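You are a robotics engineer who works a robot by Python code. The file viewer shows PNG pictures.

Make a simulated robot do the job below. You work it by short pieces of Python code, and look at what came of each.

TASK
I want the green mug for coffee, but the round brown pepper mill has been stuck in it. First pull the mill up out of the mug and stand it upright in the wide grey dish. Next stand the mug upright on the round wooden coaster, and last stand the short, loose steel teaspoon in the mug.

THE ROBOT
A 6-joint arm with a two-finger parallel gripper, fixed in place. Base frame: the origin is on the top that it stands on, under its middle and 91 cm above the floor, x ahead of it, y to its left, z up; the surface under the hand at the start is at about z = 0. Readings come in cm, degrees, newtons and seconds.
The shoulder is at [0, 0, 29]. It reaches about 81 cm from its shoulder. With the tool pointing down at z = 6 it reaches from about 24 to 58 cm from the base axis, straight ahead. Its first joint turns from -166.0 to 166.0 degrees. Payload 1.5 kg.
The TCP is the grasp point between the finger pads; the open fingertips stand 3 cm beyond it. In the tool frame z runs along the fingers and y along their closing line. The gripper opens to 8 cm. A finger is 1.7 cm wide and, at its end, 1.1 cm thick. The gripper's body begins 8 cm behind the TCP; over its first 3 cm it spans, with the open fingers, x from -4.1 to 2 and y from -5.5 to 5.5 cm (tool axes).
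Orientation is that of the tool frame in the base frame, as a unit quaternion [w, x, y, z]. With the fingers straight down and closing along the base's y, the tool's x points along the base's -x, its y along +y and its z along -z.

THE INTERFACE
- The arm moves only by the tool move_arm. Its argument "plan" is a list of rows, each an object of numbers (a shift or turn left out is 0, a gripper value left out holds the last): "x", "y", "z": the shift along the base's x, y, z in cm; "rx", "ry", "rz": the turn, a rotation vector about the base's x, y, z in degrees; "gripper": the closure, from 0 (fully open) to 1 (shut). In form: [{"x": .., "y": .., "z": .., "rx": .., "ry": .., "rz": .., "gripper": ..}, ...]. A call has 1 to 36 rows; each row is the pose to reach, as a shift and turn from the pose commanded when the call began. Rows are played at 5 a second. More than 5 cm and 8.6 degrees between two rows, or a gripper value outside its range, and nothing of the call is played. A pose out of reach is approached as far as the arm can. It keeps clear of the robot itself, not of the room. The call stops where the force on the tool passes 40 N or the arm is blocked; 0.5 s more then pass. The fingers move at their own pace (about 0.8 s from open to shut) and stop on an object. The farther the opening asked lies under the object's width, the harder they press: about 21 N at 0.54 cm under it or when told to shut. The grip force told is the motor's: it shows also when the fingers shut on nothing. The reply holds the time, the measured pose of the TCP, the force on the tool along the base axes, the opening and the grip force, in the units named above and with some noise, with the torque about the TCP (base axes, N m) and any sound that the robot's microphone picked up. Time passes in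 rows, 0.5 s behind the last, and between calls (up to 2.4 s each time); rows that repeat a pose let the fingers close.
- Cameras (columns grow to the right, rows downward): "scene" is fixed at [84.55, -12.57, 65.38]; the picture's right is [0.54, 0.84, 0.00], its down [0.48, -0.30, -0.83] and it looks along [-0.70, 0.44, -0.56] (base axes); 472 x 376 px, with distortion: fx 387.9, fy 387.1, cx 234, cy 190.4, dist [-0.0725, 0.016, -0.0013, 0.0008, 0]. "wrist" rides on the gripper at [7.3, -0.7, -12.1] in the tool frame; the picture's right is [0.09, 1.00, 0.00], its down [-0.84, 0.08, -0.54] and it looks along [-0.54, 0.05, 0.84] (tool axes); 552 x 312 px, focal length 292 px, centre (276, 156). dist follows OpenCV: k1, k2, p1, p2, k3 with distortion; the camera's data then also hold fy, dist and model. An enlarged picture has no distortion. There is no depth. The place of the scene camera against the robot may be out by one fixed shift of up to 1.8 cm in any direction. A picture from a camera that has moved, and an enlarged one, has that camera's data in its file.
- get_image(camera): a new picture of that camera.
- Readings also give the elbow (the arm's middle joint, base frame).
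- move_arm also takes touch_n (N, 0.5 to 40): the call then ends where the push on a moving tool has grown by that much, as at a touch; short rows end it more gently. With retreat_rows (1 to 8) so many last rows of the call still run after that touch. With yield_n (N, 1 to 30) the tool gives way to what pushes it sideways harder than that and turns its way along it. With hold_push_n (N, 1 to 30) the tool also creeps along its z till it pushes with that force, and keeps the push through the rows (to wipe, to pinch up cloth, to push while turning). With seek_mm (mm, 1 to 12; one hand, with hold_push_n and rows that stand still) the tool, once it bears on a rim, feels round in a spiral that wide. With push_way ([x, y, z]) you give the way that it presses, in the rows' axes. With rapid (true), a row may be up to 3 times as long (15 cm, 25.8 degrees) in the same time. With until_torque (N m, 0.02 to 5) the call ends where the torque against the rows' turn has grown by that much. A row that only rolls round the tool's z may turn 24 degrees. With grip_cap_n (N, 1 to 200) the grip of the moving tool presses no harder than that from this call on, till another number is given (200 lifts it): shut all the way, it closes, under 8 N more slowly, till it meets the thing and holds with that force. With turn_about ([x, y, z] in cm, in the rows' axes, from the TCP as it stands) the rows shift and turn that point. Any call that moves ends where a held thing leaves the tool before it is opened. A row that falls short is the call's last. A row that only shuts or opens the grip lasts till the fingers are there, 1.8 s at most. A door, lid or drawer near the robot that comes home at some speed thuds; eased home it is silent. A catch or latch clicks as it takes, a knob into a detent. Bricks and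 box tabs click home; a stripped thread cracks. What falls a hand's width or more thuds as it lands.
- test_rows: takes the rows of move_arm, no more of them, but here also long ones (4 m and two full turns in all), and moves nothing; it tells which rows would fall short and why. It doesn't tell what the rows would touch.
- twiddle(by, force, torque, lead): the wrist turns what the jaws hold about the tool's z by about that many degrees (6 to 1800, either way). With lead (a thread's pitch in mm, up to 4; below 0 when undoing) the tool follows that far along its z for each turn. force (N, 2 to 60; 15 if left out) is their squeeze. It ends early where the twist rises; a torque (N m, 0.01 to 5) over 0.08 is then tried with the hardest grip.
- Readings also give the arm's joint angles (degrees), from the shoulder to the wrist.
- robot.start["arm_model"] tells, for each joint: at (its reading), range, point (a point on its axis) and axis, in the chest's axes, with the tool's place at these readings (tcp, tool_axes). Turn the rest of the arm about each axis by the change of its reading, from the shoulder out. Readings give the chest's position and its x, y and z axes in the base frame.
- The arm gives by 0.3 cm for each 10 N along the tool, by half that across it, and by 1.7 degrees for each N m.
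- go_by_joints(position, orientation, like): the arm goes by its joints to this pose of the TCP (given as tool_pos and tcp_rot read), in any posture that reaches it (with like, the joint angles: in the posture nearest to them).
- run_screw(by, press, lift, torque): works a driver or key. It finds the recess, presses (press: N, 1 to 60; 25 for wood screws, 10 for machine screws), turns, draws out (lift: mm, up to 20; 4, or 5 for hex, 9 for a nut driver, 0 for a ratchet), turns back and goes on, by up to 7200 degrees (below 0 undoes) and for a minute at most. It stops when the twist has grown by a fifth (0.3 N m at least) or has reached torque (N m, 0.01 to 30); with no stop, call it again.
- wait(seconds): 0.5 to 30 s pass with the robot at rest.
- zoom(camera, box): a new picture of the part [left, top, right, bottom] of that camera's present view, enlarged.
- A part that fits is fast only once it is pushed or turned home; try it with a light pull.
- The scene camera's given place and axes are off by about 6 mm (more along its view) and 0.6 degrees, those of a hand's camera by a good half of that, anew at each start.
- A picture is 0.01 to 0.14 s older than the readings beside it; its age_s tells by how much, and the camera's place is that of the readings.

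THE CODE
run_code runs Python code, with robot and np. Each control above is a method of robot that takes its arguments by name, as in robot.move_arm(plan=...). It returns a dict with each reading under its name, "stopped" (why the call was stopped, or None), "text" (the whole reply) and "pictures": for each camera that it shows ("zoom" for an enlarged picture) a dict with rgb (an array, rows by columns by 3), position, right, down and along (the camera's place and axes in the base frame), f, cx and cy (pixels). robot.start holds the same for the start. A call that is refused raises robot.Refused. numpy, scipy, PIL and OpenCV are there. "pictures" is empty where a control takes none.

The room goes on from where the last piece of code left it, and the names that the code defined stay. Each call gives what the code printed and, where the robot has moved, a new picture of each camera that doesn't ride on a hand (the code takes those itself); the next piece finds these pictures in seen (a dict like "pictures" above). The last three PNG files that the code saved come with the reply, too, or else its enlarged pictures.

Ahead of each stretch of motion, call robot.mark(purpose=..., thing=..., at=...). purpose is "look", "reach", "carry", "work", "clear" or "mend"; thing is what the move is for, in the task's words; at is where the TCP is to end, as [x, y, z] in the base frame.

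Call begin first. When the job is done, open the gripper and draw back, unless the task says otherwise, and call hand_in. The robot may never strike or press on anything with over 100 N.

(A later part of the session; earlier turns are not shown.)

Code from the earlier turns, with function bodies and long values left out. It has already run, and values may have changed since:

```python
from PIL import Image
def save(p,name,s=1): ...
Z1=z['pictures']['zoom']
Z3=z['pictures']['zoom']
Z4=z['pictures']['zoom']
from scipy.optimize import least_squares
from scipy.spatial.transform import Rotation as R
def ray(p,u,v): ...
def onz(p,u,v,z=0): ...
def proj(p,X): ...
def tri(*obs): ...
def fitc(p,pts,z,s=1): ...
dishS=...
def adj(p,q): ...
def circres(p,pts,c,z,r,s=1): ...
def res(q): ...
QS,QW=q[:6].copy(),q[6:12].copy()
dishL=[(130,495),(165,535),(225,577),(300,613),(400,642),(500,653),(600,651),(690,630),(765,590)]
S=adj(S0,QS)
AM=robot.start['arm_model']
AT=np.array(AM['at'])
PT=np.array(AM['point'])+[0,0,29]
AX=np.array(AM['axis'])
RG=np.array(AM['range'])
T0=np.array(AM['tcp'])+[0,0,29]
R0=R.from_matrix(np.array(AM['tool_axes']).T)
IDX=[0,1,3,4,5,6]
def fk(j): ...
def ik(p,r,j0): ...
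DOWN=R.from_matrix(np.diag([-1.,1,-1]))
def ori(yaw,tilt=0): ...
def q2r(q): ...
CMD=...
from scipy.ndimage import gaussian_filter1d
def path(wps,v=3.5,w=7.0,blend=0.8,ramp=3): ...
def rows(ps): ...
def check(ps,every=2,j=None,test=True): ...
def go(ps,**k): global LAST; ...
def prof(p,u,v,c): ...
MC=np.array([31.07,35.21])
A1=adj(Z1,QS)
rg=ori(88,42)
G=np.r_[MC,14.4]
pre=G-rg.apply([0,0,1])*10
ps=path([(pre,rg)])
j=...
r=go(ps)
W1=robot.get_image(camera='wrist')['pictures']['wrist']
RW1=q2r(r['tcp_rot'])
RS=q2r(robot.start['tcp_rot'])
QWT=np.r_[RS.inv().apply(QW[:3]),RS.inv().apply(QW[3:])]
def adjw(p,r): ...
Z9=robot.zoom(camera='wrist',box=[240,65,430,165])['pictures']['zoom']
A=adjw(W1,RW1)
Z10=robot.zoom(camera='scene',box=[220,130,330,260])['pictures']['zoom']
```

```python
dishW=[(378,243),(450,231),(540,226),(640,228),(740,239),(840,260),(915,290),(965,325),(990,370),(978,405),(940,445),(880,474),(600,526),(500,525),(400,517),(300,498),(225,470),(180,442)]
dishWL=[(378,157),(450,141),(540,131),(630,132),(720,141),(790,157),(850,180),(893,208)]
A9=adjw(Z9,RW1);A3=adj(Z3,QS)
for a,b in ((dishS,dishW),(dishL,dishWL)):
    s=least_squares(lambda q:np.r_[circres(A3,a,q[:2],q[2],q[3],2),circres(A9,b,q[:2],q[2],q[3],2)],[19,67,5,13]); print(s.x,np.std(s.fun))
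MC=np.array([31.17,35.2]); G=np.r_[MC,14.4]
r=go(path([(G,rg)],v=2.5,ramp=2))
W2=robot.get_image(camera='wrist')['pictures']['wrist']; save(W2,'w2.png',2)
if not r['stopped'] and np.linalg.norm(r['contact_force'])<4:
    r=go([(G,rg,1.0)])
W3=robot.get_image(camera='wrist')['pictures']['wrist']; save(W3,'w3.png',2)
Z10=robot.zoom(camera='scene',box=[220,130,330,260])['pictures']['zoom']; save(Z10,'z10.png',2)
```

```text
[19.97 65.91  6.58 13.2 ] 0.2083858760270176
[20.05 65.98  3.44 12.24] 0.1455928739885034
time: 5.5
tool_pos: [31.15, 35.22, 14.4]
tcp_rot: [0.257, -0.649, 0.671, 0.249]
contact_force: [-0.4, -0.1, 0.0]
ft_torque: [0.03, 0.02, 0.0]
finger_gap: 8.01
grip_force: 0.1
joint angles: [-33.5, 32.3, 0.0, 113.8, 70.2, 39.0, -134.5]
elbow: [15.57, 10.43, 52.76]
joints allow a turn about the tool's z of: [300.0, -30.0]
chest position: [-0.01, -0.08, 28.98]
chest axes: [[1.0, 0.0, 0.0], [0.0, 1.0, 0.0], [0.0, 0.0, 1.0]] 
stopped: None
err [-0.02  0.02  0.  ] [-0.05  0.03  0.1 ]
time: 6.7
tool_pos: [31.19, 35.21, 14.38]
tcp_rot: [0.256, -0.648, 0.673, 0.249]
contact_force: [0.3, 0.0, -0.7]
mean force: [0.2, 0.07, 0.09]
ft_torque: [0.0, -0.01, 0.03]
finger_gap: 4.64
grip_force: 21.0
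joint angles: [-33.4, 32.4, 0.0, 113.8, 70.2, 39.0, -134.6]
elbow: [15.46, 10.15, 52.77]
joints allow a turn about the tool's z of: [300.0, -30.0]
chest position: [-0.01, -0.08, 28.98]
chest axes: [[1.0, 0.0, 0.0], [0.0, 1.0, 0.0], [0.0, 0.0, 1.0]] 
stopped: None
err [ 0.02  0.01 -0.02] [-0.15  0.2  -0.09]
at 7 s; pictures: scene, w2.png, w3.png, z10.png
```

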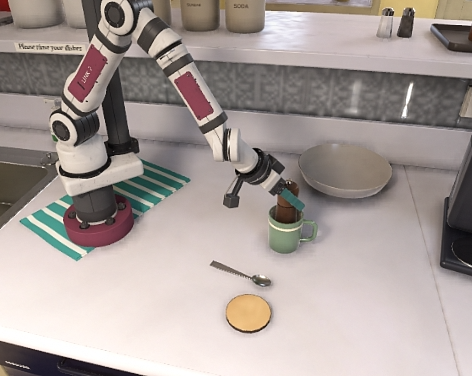

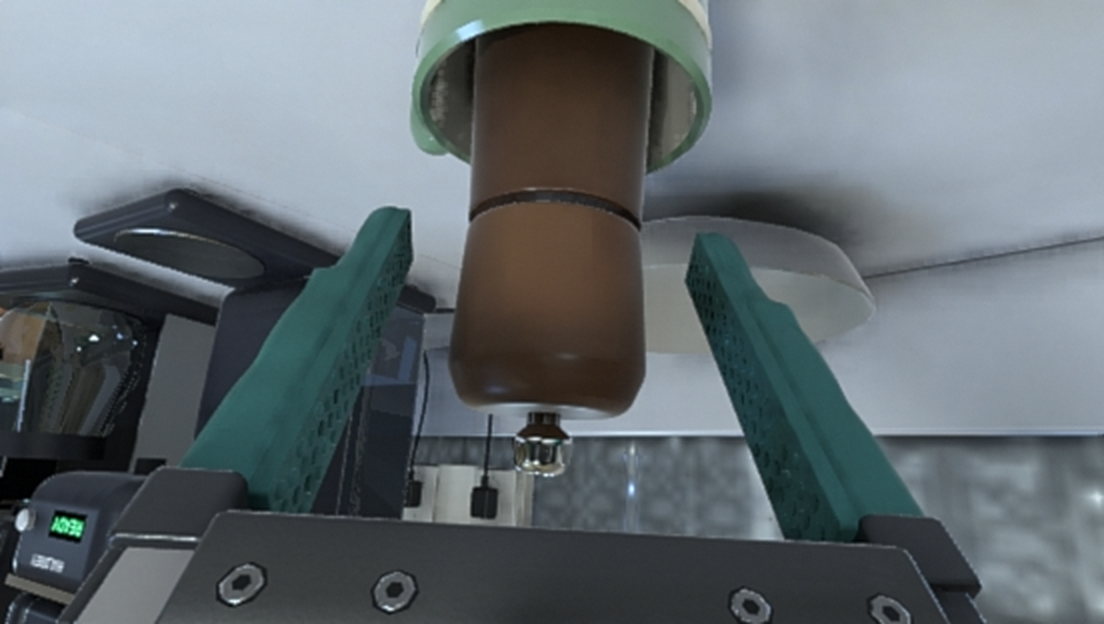

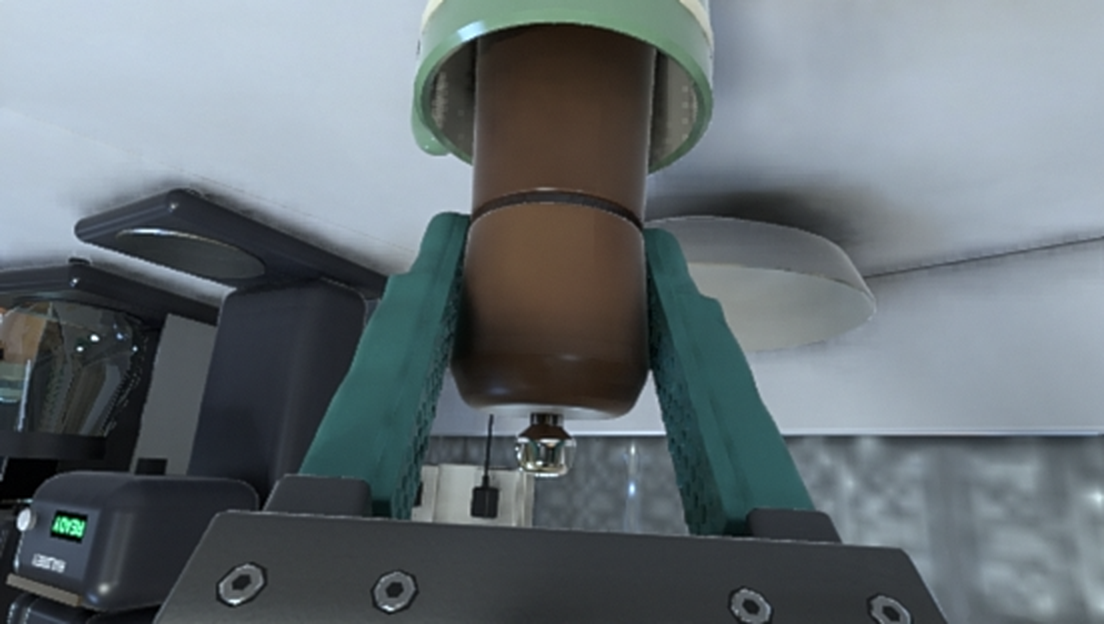

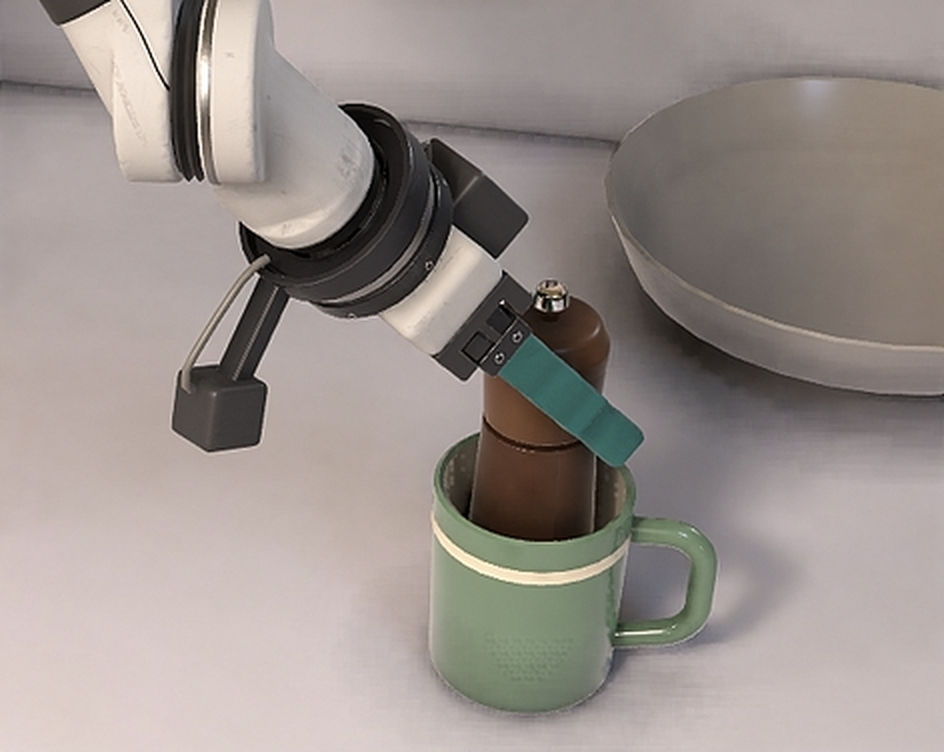

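```python
robot.mark(purpose='work',thing='round brown pepper mill',at=[float(G[0]),float(G[1]),25.5])
r=go(path([(G+[0,0,2.5],rg)],v=1.0,ramp=1.5))
W4=robot.get_image(camera='wrist')['pictures']['wrist']; save(W4,'w4.png',2)
Z11=robot.zoom(camera='scene',box=[220,130,330,260])['pictures']['zoom']; save(Z11,'z11.png',2)
```

```text
time: 7.8
tool_pos: [31.0, 35.27, 16.91]
tcp_rot: [0.256, -0.648, 0.673, 0.249]
contact_force: [1.1, 0.3, -2.3]
ft_torque: [-0.01, 0.0, 0.02]
finger_gap: 4.64
grip_force: 21.3
joint angles: [-33.5, 28.7, 0.0, 113.2, 63.8, 40.1, -127.4]
elbow: [14.25, 9.23, 53.97]
joints allow a turn about the tool's z of: [300.0, -40.0]
chest position: [-0.01, -0.08, 28.98]
chest axes: [[1.0, 0.0, 0.0], [0.0, 1.0, 0.0], [0.0, 0.0, 1.0]] 
stopped: None
err [-0.17  0.07  0.01] [-0.15  0.2  -0.09]
at 8 s; pictures: scene, w4.png, z11.png
```

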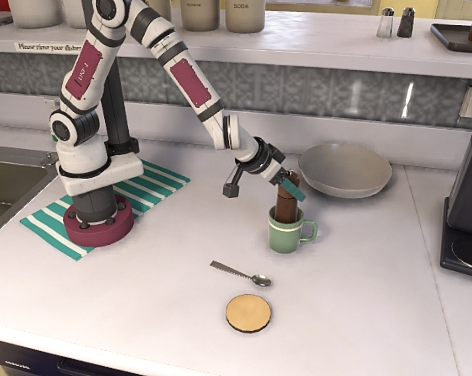

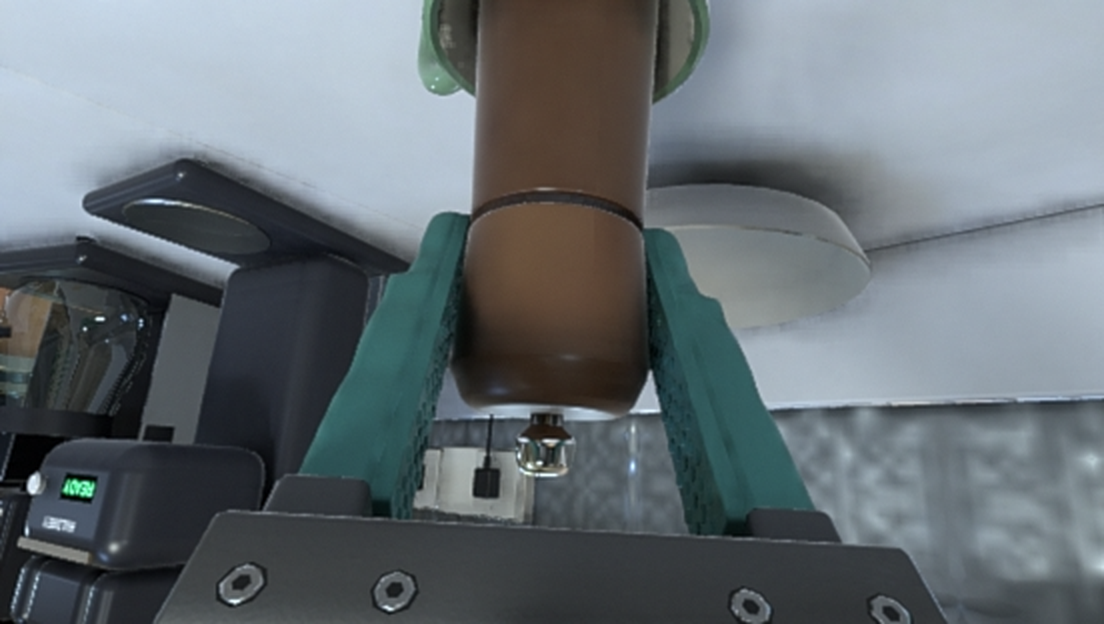

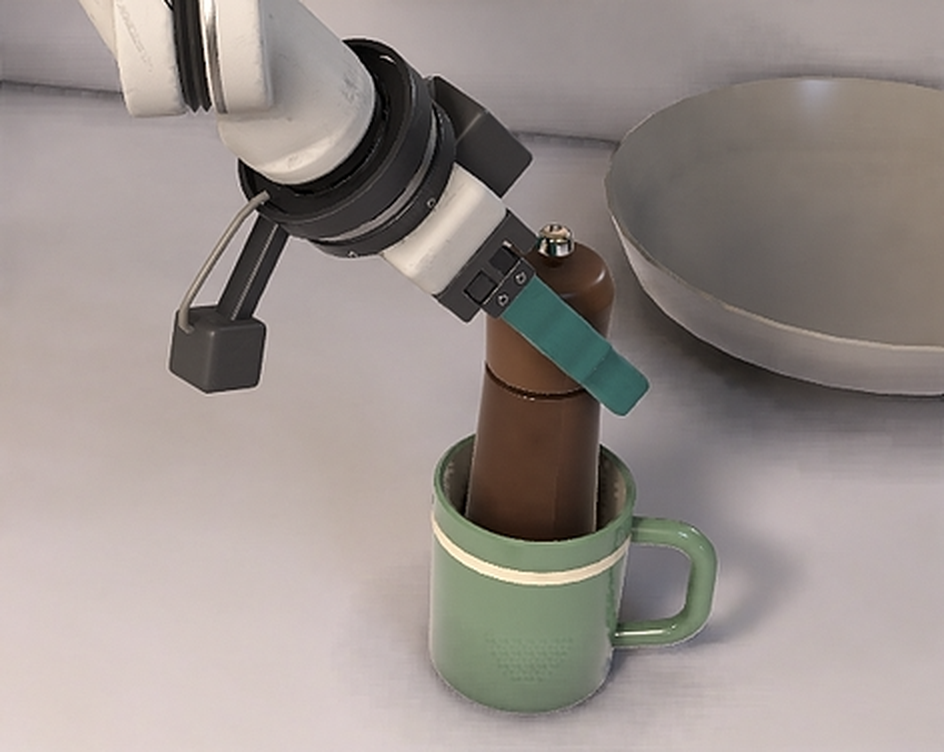

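```python
Image.fromarray(W1['rgb']).crop((150,170,420,290)).resize((1080,480),Image.LANCZOS).rotate(180).save('a.png')
Z12=robot.zoom(camera='scene',box=[250,0,472,200])['pictures']['zoom']; save(Z12,'z12.png',2)
Z13=robot.zoom(camera='scene',box=[0,0,222,180])['pictures']['zoom']; save(Z13,'z13.png',2)
def onwall(p,u,v,c):
    o,d=ray(p,u,v); t=(c-(o[1]-o[0]))/(d[1]-d[0]); return o+t*d
for c in (69,66.9,63,60,55,50): print(c,[onwall(S,u,v,c) for u,v in [(470,78),(350,71),(240,65),(130,57)]])
print('splash top',onwall(S,350,120,66.9))
A=adjw(W1,RW1)
for c in (66.9,69): print([onwall(A,u/2,v/2,c) for u,v in [(400,505),(480,519),(760,530),(1090,615),(1000,580),(600,383),(1000,190)]])
```

```text
69 [array([30.89, 99.89, 29.16]), array([ 7.51, 76.51, 28.6 ]), array([-15.64,  53.36,  28.31]), array([-41.34,  27.66,  29.07])]
66.9 [array([31.56, 98.46, 29.61]), array([ 8.48, 75.38, 29.05]), array([-14.37,  52.53,  28.76]), array([-39.74,  27.16,  29.51])]
63 [array([32.81, 95.81, 30.43]), array([10.28, 73.28, 29.89]), array([-12.02,  50.98,  29.6 ]), array([-36.78,  26.22,  30.34])]
60 [array([33.77, 93.77, 31.06]), array([11.67, 71.67, 30.53]), array([-10.22,  49.78,  30.25]), array([-34.51,  25.49,  30.97])]
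55 [array([35.37, 90.37, 32.12]), array([13.98, 68.98, 31.6 ]), array([-7.2 , 47.8 , 31.33]), array([-30.71,  24.29,  32.03])]
50 [array([36.96, 86.96, 33.17]), array([16.29, 66.29, 32.67]), array([-4.19, 45.81, 32.41]), array([-26.92,  23.08,  33.09])]
splash top [10.1  77.   13.91]
[array([ 52.53, 119.43,  33.02]), array([ 37.79, 104.69,  33.26]), array([ 8.12, 75.02, 30.26]), array([-8.62, 58.28, 33.32]), array([-5.17, 61.73, 31.84]), array([22.82, 89.72, 14.59]), array([-7.69, 59.21,  0.2 ])]
[array([ 53.07, 122.07,  33.19]), array([ 37.96, 106.96,  33.44]), array([ 7.54, 76.54, 30.37]), array([-9.63, 59.37, 33.51]), array([-6.09, 62.91, 31.98]), array([22.61, 91.61, 14.3 ]), array([-8.67, 60.33, -0.45])]
at 8 s; pictures: a.png, z12.png, z13.png
```

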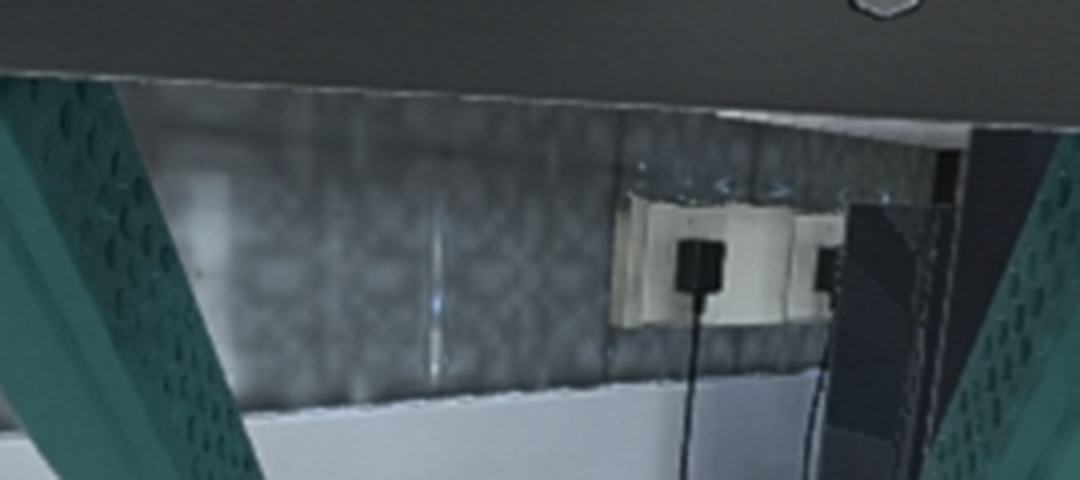

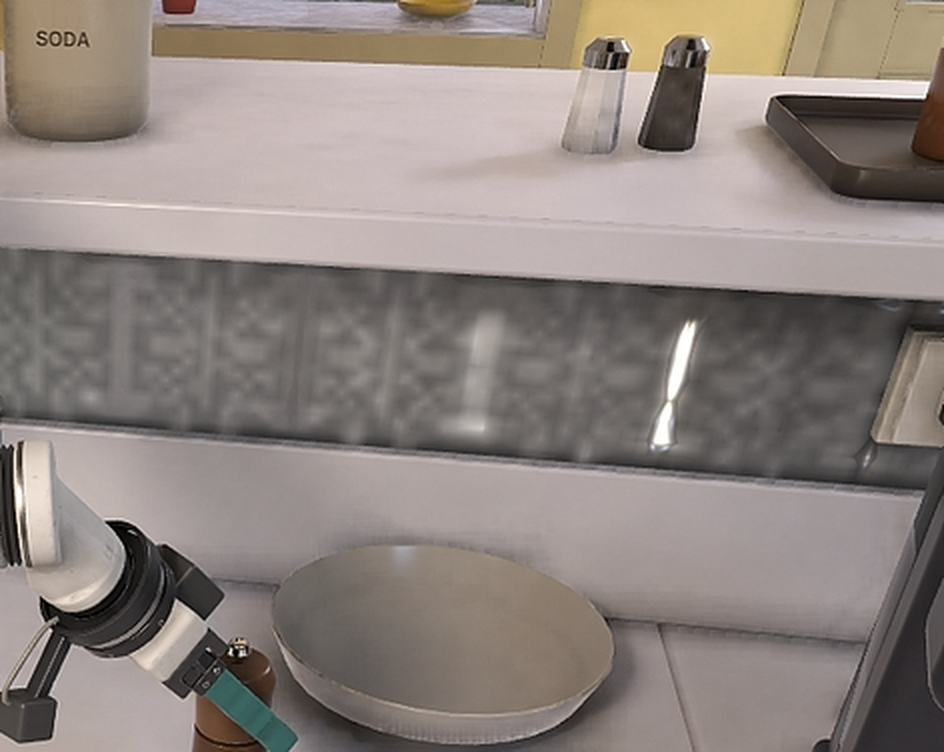

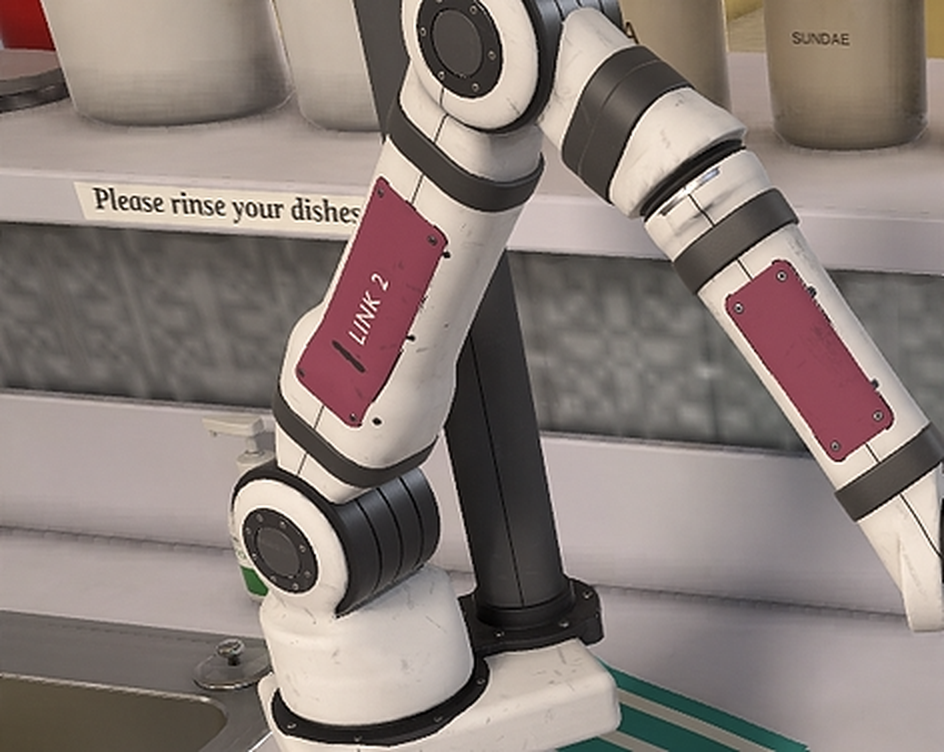

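```python
DC=np.array([20.05,65.9]); rd=ori(98,42)
ps=path([([31.15,35.2,26.5],rg),([24.3,54.5,23.2],ori(94,42)),([*DC,18.5],rd)],v=3.0,blend=0.7,ramp=3)
j=check(ps,1)
def clear(p,r):
    pts=[[-4.1,y,z] for y in(-2.4,2.4) for z in(-8,-12.8)]+[[-2,y,z] for y in(-5.8,5.8) for z in(-7,-12)]
    pts+=[[rad*np.cos(a),rad*np.sin(a),z] for z,rad in((-14,3.8),(-17,4),(-22.5,5.5)) for a in np.linspace(0,6.28,16)]
    X=p+r.apply(pts); dn=(45-(X[:,1]-X[:,0]))/2**.5; dz=33-X[:,2]
    return np.min(np.maximum(dn,dz))
print([round(clear(p,r),1) for p,r,g in ps])
```

```text
0 [31.17 35.2  17.38] [ 0.02  0.67 -0.74] 1.0 [ -33.   28.  113.   63.   40. -127.] dj 1.0 err 0.0
1 [31.17 35.2  18.83] [ 0.02  0.67 -0.74] 1.0 [ -33.   26.  112.   59.   41. -123.] dj 4.0 err 0.0
2 [31.16 35.2  21.23] [ 0.02  0.67 -0.74] 1.0 [ -33.   23.  111.   53.   43. -117.] dj 6.0 err 0.0
3 [31.11 35.33 23.97] [ 0.02  0.67 -0.74] 1.0 [ -34.   20.  109.   47.   46. -110.] dj 6.0 err 0.0
4 [30.78 36.25 25.72] [ 0.02  0.67 -0.74] 1.0 [ -35.   19.  107.   43.   47. -105.] dj 5.0 err 0.0
5 [30.01 38.42 25.9 ] [ 0.01  0.67 -0.74] 1.0 [ -38.   20.  105.   43.   46. -102.] dj 4.0 err 0.0
6 [29.07 41.07 25.5 ] [ 0.    0.67 -0.74] 1.0 [-42.  22. 102.  43.  44. -98.] dj 4.0 err 0.0
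7 [28.11 43.76 25.04] [-0.01  0.67 -0.74] 1.0 [-45.  25.  99.  42.  42. -95.] dj 4.0 err 0.0
8 [27.16 46.45 24.58] [-0.02  0.67 -0.74] 1.0 [-49.  28.  95.  42.  41. -91.] dj 4.0 err 0.0
9 [26.2  49.14 24.12] [-0.03  0.67 -0.74] 1.0 [-52.  31.  91.  40.  40. -88.] dj 4.0 err 0.0
10 [25.25 51.83 23.64] [-0.04  0.67 -0.74] 1.0 [-55.  35.  86.  38.  39. -84.] dj 5.0 err 0.0
11 [24.29 54.48 23.02] [-0.05  0.67 -0.74] 1.0 [-57.  38.  81.  36.  39. -80.] dj 5.0 err 0.0
12 [23.35 57.05 22.13] [-0.06  0.67 -0.74] 1.0 [-60.  43.  75.  33.  40. -76.] dj 6.0 err 0.0
13 [22.41 59.58 21.11] [-0.07  0.67 -0.74] 1.0 [-62.  47.  68.  30.  40. -72.] dj 7.0 err 0.0
14 [21.46 62.11 20.06] [-0.08  0.66 -0.74] 1.0 [-64.  52.  61.  27.  42. -69.] dj 8.0 err 0.0
15 [20.68 64.21 19.19] [-0.09  0.66 -0.74] 1.0 [-65.  57.  53.  24.  44. -65.] dj 8.0 err 0.0
16 [20.21 65.48 18.67] [-0.09  0.66 -0.74] 1.0 [-66.  61.  47.  21.  46. -63.] dj 6.0 err 0.0
17 [20.05 65.9  18.5 ] [-0.09  0.66 -0.74] 1.0 [-67.  62.  45.  20.  47. -63.] dj 2.0 err 0.0
every row is in reach
[np.float64(26.9), np.float64(26.9), np.float64(26.9), np.float64(26.8), np.float64(25.9), np.float64(23.9), np.float64(21.5), np.float64(19.0), np.float64(16.5), np.float64(14.0), np.float64(11.5), np.float64(9.1), np.float64(6.7), np.float64(5.4), np.float64(4.2), np.float64(3.5), np.float64(2.8), np.float64(2.4)]
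at 8 s; pictures: scene
```

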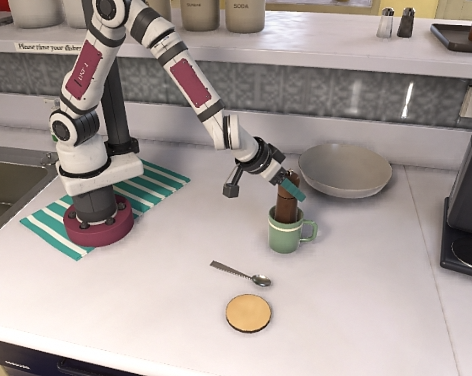

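```python
robot.mark(purpose='carry',thing='round brown pepper mill',at=[20.05,65.9,15.5])
r=go(ps)
W5=robot.get_image(camera='wrist')['pictures']['wrist']; save(W5,'w5.png',2); RW5=q2r(r['tcp_rot'])
Z14=robot.zoom(camera='scene',box=[255,60,405,210])['pictures']['zoom']; save(Z14,'z14.png',2)
```

```text
time: 11.9
tool_pos: [19.94, 66.05, 18.62]
tcp_rot: [-0.234, 0.707, -0.61, -0.27]
contact_force: [0.5, 0.0, -1.0]
ft_torque: [-0.03, -0.02, -0.02]
finger_gap: 4.64
grip_force: 20.5
joint angles: [-66.6, 62.1, 0.0, 44.4, 20.0, 47.5, -62.7]
elbow: [11.21, 25.64, 40.49]
joints allow a turn about the tool's z of: [230.0, -110.0]
chest position: [-0.01, -0.08, 28.98]
chest axes: [[1.0, 0.0, 0.0], [0.0, 1.0, 0.0], [0.0, 0.0, 1.0]] 
stopped: None
err [-0.11  0.15  0.12] [-0.11 -0.1   0.39]
at 12 s; pictures: scene, w5.png, z14.png
```

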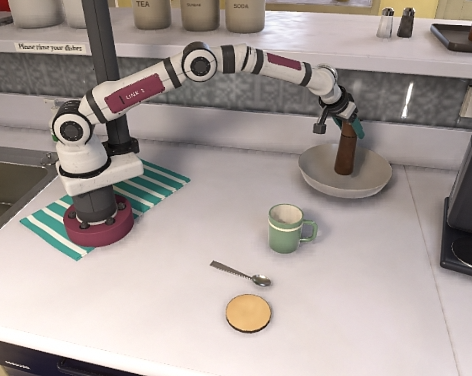

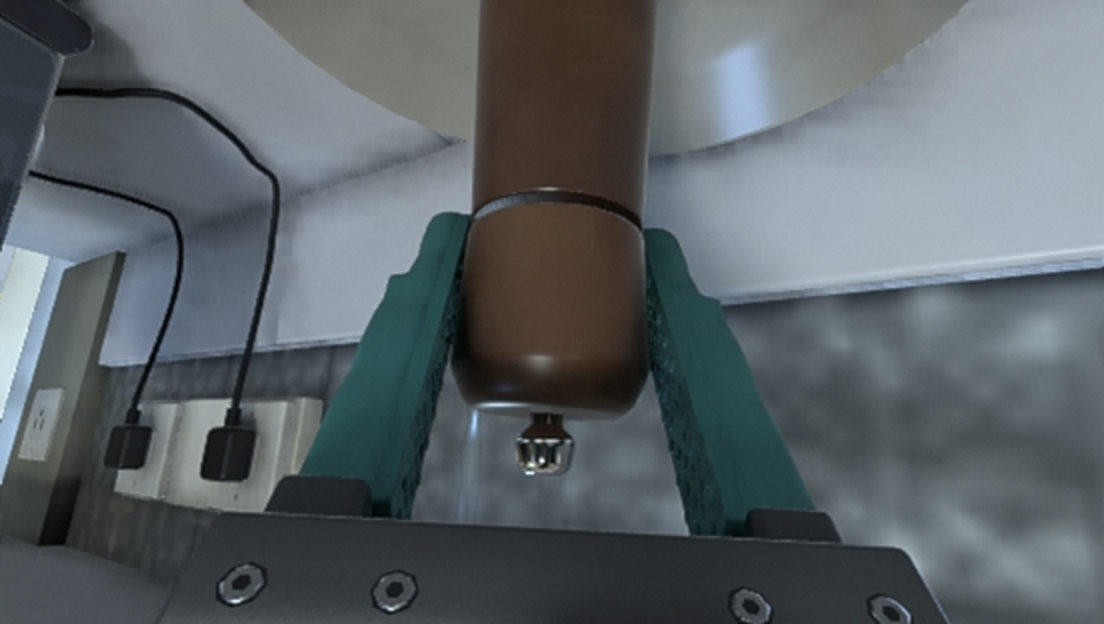

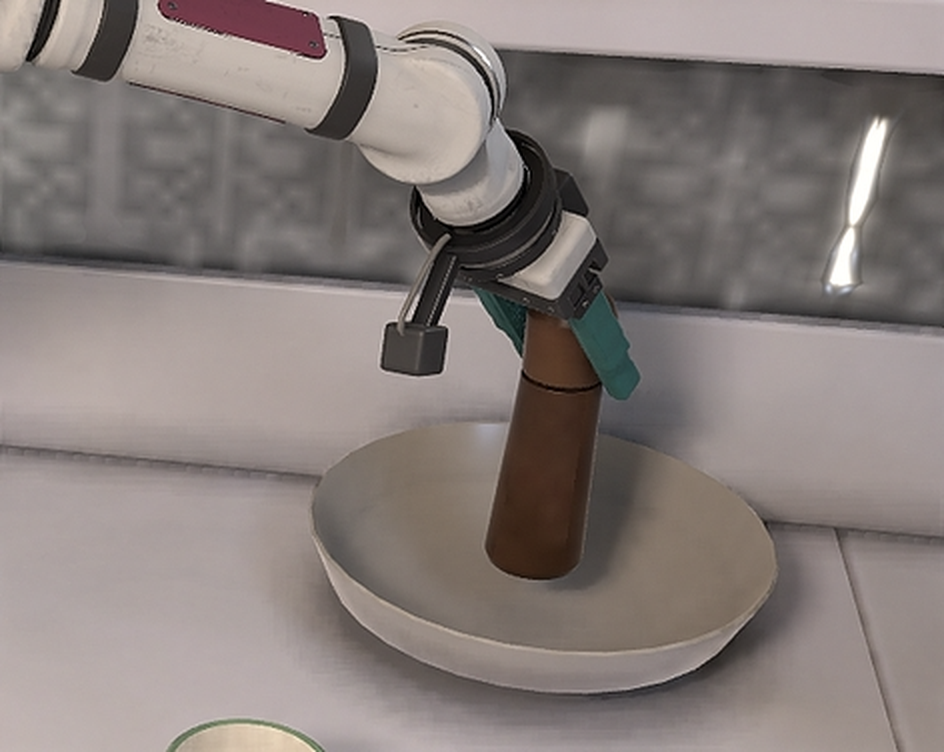

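```python
print(fitc(adjw(W5,RW5),[(245,0),(300,55),(370,100),(460,138),(660,155),(760,130),(850,92),(920,45),(968,0)],6.5,2))
ps=[(np.r_[DC,z],rd,1.0) for z in np.arange(18.15,13.7,-0.35)]
r=go(ps,touch_n=2.5)
Z14=robot.zoom(camera='scene',box=[255,60,405,210])['pictures']['zoom']; save(Z14,'z14.png',2)
W6=robot.get_image(camera='wrist')['pictures']['wrist']; save(W6,'w6.png',2)
```

```text
(array([19.32, 66.82, 13.06]), 0.077)
time: 15.2
tool_pos: [19.96, 66.04, 14.49]
tcp_rot: [-0.235, 0.706, -0.61, -0.271]
contact_force: [-0.1, -1.0, 0.4]
ft_torque: [0.02, 0.0, 0.01]
finger_gap: 4.64
grip_force: 20.9
joint angles: [-66.5, 65.5, 0.0, 46.2, 25.2, 42.4, -66.2]
elbow: [11.48, 26.15, 39.01]
joints allow a turn about the tool's z of: [230.0, -100.0]
chest position: [-0.01, -0.08, 28.98]
chest axes: [[1.0, 0.0, 0.0], [0.0, 1.0, 0.0], [0.0, 0.0, 1.0]]
stopped in row 13: the force on the tool changed by as much as was asked; the commanded pose now lies on the row's line, as far along as the tool got 
stopped: stopped in row 13: the force on the tool changed by as much as was asked; the commanded pose now lies on the row's line, as far along as the tool got
err [-0.09  0.14  0.54] [ 0.07 -0.06  0.32]
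at 15 s; pictures: scene, z14.png, w6.png
```

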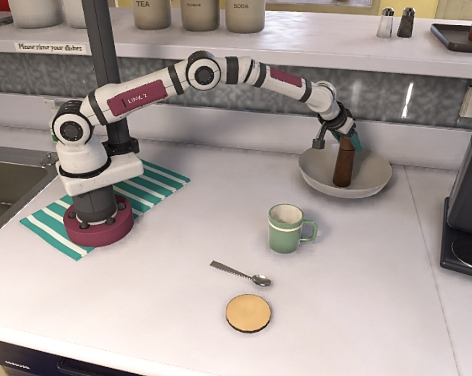

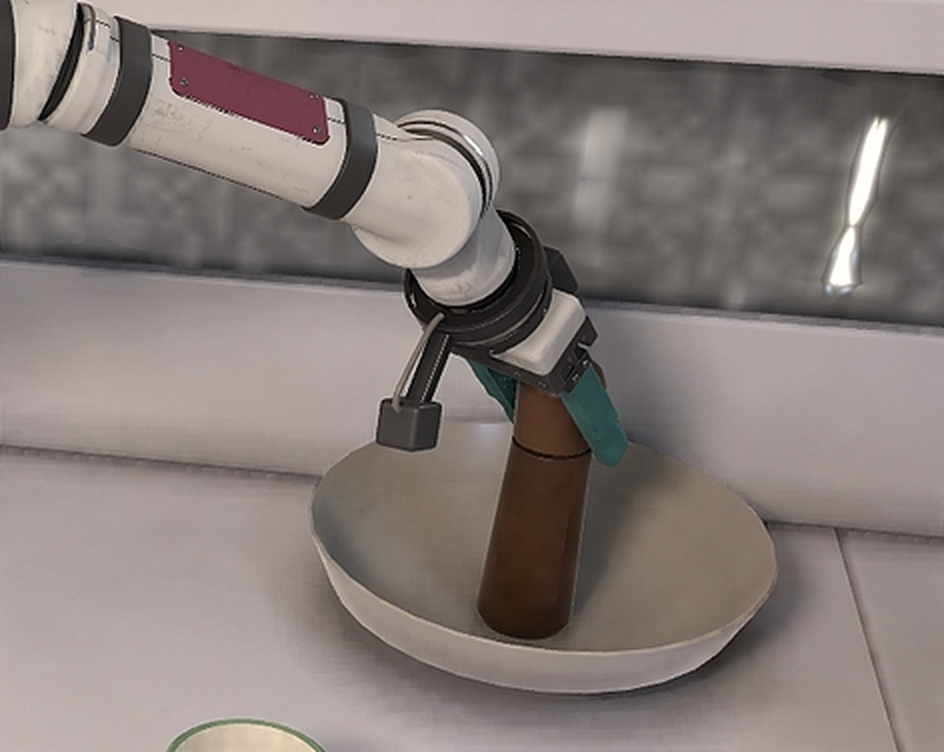

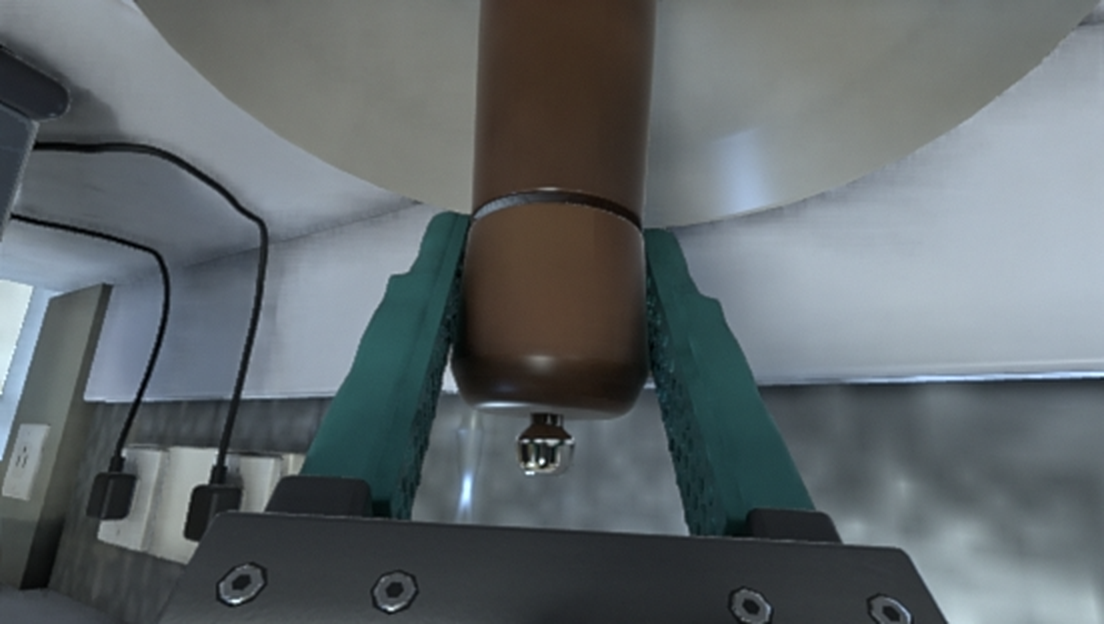

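```python
CMD['p']=np.r_[DC,14.45]; CMD['r']=rd
back=CMD['p']+np.array([np.cos(np.radians(98)),np.sin(np.radians(98)),0])*-8+[0,0,2.5]
robot.mark(purpose='clear',thing='round brown pepper mill',at=[float(a) for a in back])
r=go([(CMD['p'],rd,0.1)])
Z14=robot.zoom(camera='scene',box=[255,60,405,210])['pictures']['zoom']; save(Z14,'z14.png',2)
W7=robot.get_image(camera='wrist')['pictures']['wrist']; save(W7,'w7.png',2)
Z15=robot.zoom(camera='scene',box=[255,190,325,260])['pictures']['zoom']; save(Z15,'z15.png',2)
```

```text
time: 15.9
tool_pos: [19.96, 66.03, 14.49]
tcp_rot: [-0.235, 0.706, -0.61, -0.271]
contact_force: [0.7, 0.8, -0.1]
mean force: [0.1, 0.08, -0.1]
ft_torque: [0.0, 0.0, -0.03]
finger_gap: 7.23
grip_force: 0.0
joint angles: [-66.5, 65.5, 0.0, 46.2, 25.2, 42.4, -66.2]
elbow: [11.48, 26.15, 39.01]
joints allow a turn about the tool's z of: [230.0, -100.0]
chest position: [-0.01, -0.08, 28.98]
chest axes: [[1.0, 0.0, 0.0], [0.0, 1.0, 0.0], [0.0, 0.0, 1.0]] 
stopped: None
err [-0.09  0.13  0.04] [ 0.07 -0.06  0.32]
at 16 s; pictures: scene, z14.png, w7.png, z15.png
```

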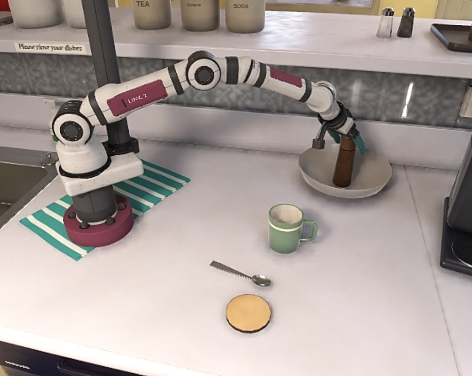

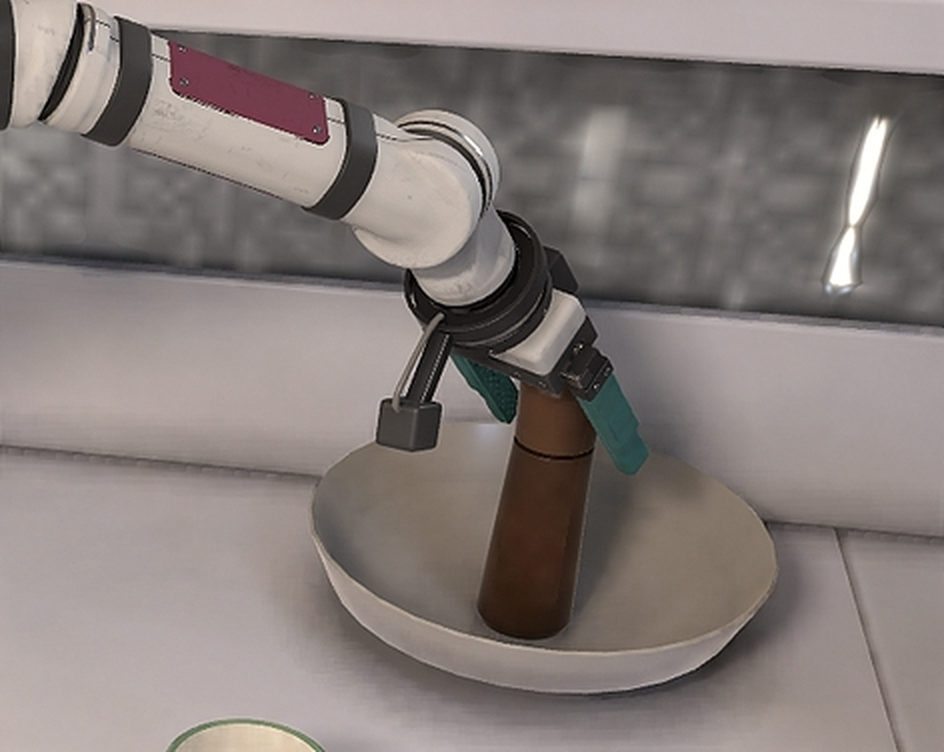

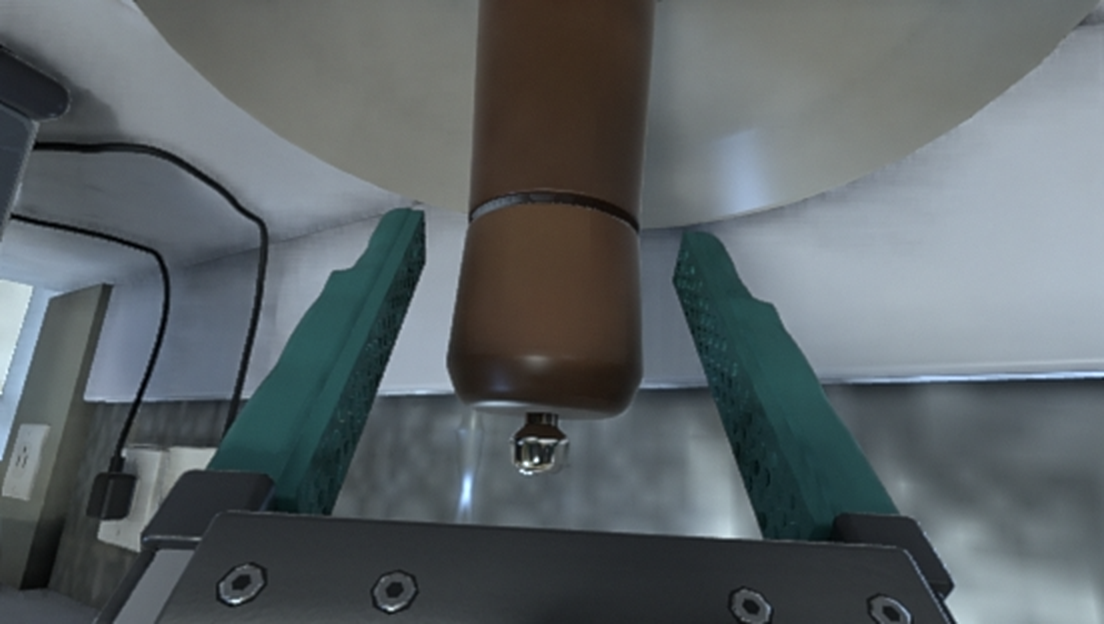

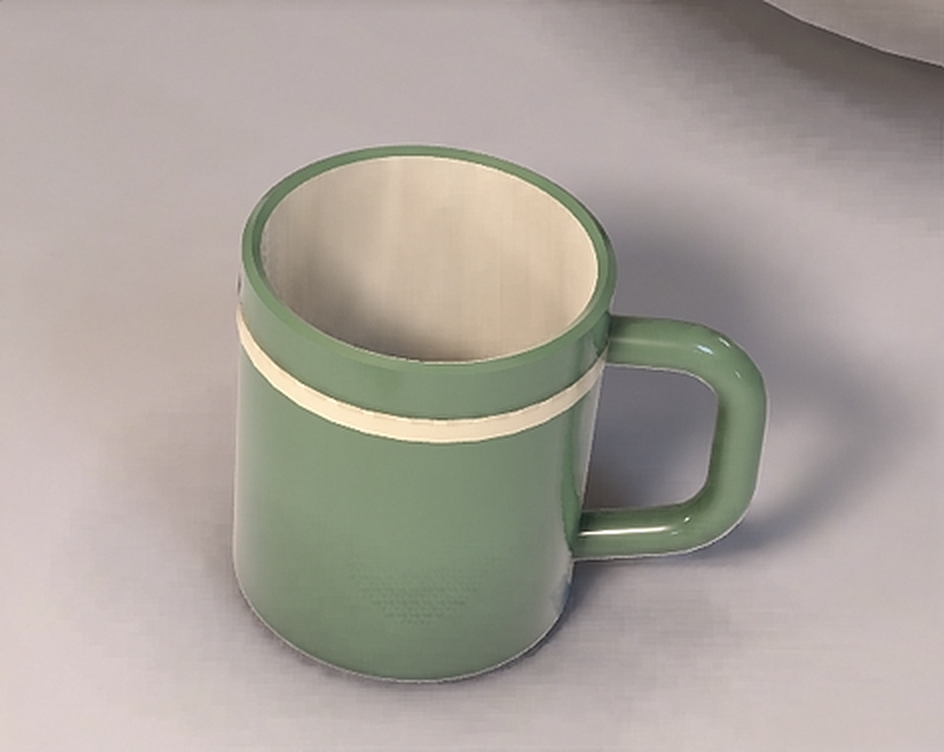

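```python
r=go(path([(back,rd)],v=3,ramp=1.5))
MUG=np.array([31.1,35.2]); ym=50; rm=ori(ym,0)
def u(a): return np.array([np.cos(np.radians(a)),np.sin(np.radians(a))])
GM=np.r_[MUG+3.8*u(ym+90),7.6]
robot.mark(purpose='reach',thing='green mug',at=[float(a) for a in GM])
ps=path([([26.8,42.5,17.5],ori(60,9),0.55),([*GM[:2],14.5],rm,0.55)],v=3.5,w=7,ramp=2.5)
j=check(ps,2)
r=go(ps)
W8=robot.get_image(camera='wrist')['pictures']['wrist']; save(W8,'w8.png',2); RW8=q2r(r['tcp_rot'])
Z16=robot.zoom(camera='scene',box=[230,130,370,260])['pictures']['zoom']; save(Z16,'z16.png',2)
```

```text
time: 17.2
tool_pos: [21.17, 58.12, 17.03]
tcp_rot: [-0.235, 0.705, -0.612, -0.272]
contact_force: [0.4, 0.5, 0.1]
ft_torque: [-0.02, 0.01, -0.01]
finger_gap: 7.23
grip_force: 0.0
joint angles: [-61.7, 47.6, 0.0, 76.8, 43.5, 35.0, -86.0]
elbow: [11.4, 21.28, 47.01]
joints allow a turn about the tool's z of: [260.0, -80.0]
chest position: [-0.01, -0.08, 28.98]
chest axes: [[1.0, 0.0, 0.0], [0.0, 1.0, 0.0], [0.0, 0.0, 1.0]] 
stopped: None
err [0.01 0.14 0.08] [0.1  0.11 0.11]
0 [21.31 57.56 16.96] [-0.08  0.65 -0.75] 0.11 [-62.  47.  78.  41.  35. -83.] dj 3.0 err 0.0
2 [22.48 54.36 17.08] [-0.02  0.57 -0.82] 0.21 [-61.  43.  81.  26.  35. -63.] dj 12.0 err 0.0
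4 [23.99 50.22 17.23] [ 0.04  0.43 -0.9 ] 0.33 [-60.  40.  83.   8.  41. -41.] dj 10.0 err 0.0
6 [25.49 46.08 17.36] [ 0.07  0.28 -0.96] 0.45 [-59.  38.  83.  -7.  50. -27.] dj 6.0 err 0.0
8 [26.97 41.78 16.76] [ 0.06  0.12 -0.99] 0.55 [-57.  38.  82. -15.  61. -19.] dj 5.0 err 0.0
10 [28.05 38.12 14.79] [ 0.01  0.01 -1.  ] 0.55 [-54.  41.  82. -18.  66. -15.] dj 2.0 err 0.0
11 [28.19 37.64 14.5 ] [-0. -0. -1.] 0.55 [-53.  41.  82. -18.  67. -15.] dj 1.0 err 0.0
every row is in reach
time: 19.9
tool_pos: [28.1, 37.64, 14.54]
tcp_rot: [0.001, -0.425, 0.905, 0.002]
contact_force: [0.1, 0.2, 0.0]
ft_torque: [-0.01, 0.0, -0.03]
finger_gap: 3.67
grip_force: 0.1
joint angles: [-53.1, 40.7, 0.0, 82.6, -17.8, 66.2, -15.3]
elbow: [13.07, 17.61, 50.0]
joints allow a turn about the tool's z of: [180.0, -150.0]
chest position: [-0.01, -0.08, 28.98]
chest axes: [[1.0, 0.0, 0.0], [0.0, 1.0, 0.0], [0.0, 0.0, 1.0]] 
stopped: None
err [-0.09 -0.    0.04] [ 0.26 -0.01  0.31]
at 20 s; pictures: scene, w8.png, z16.png
```

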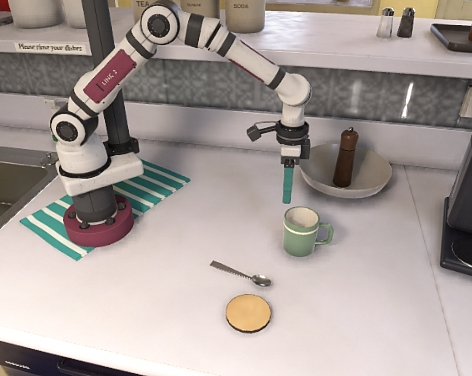

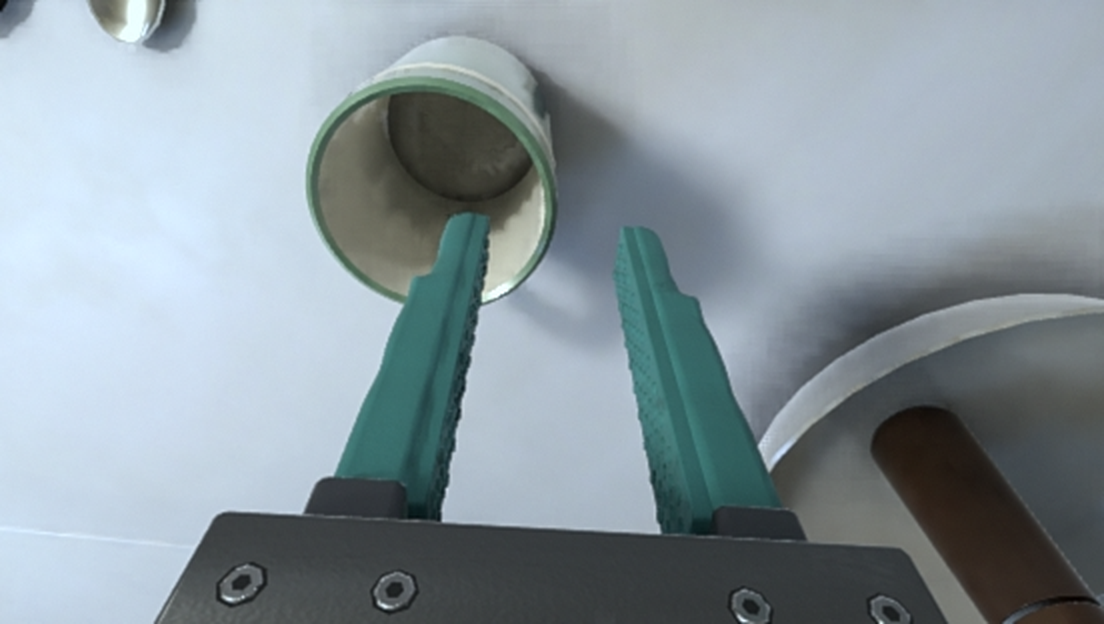

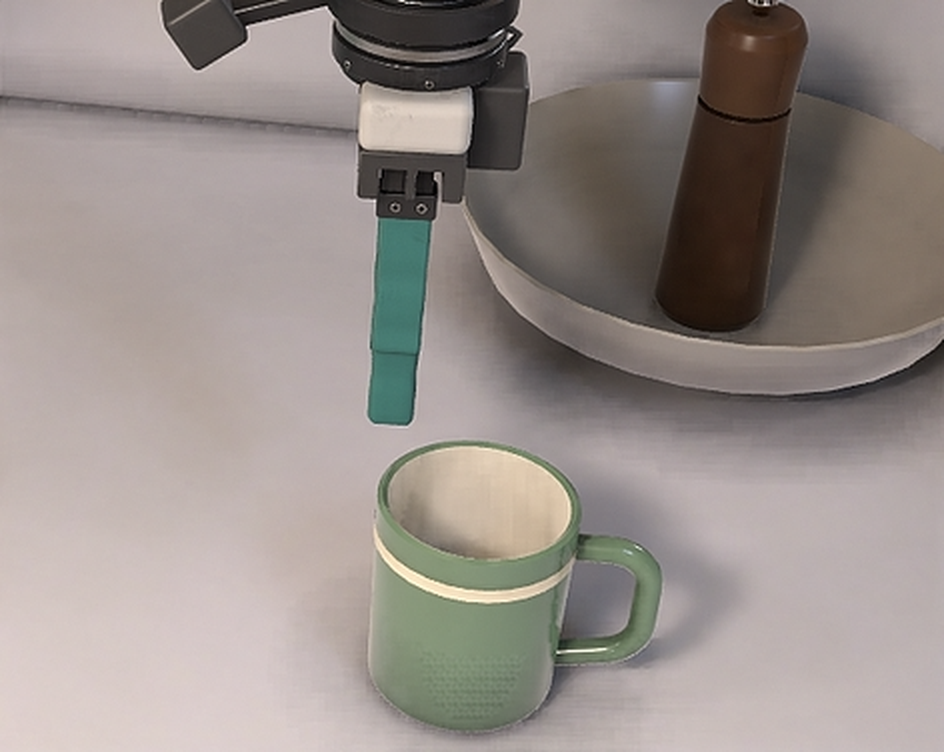

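```python
Z17=robot.zoom(camera='wrist',box=[130,5,320,165])['pictures']['zoom']; save(Z17,'z17.png',2)
Z18=robot.zoom(camera='scene',box=[270,192,340,262])['pictures']['zoom']; save(Z18,'z18.png',2)
Z19=robot.zoom(camera='scene',box=[195,245,295,345])['pictures']['zoom']; save(Z19,'z19.png')
A8=adjw(W8,RW8)
rim8=[(306,180),(315,138),(345,100),(385,81),(425,76),(470,86),(515,115),(545,155),(557,200),(549,245),(520,284),(490,302),(395,299),(350,270),(318,228)]
rim16=[(377,490),(388,465),(420,446),(465,440),(515,448),(555,470),(578,500),(580,525),(565,550),(530,565),(490,567),(440,557),(400,533),(382,510)]
for z in (8.8,9,9.2): print(z,fitc(A8,rim8,z,2),fitc(adj(Z16,QS),rim16,z,2))
```

```text
8.8 (array([31.23, 35.4 ,  4.01]), 0.021) (array([33.73, 37.66,  4.  ]), 0.088)
9 (array([31.15, 35.35,  3.96]), 0.021) (array([33.91, 37.48,  3.99]), 0.088)
9.2 (array([31.07, 35.31,  3.92]), 0.021) (array([34.09, 37.3 ,  3.97]), 0.088)
at 20 s; pictures: z17.png, z18.png, z19.png
```

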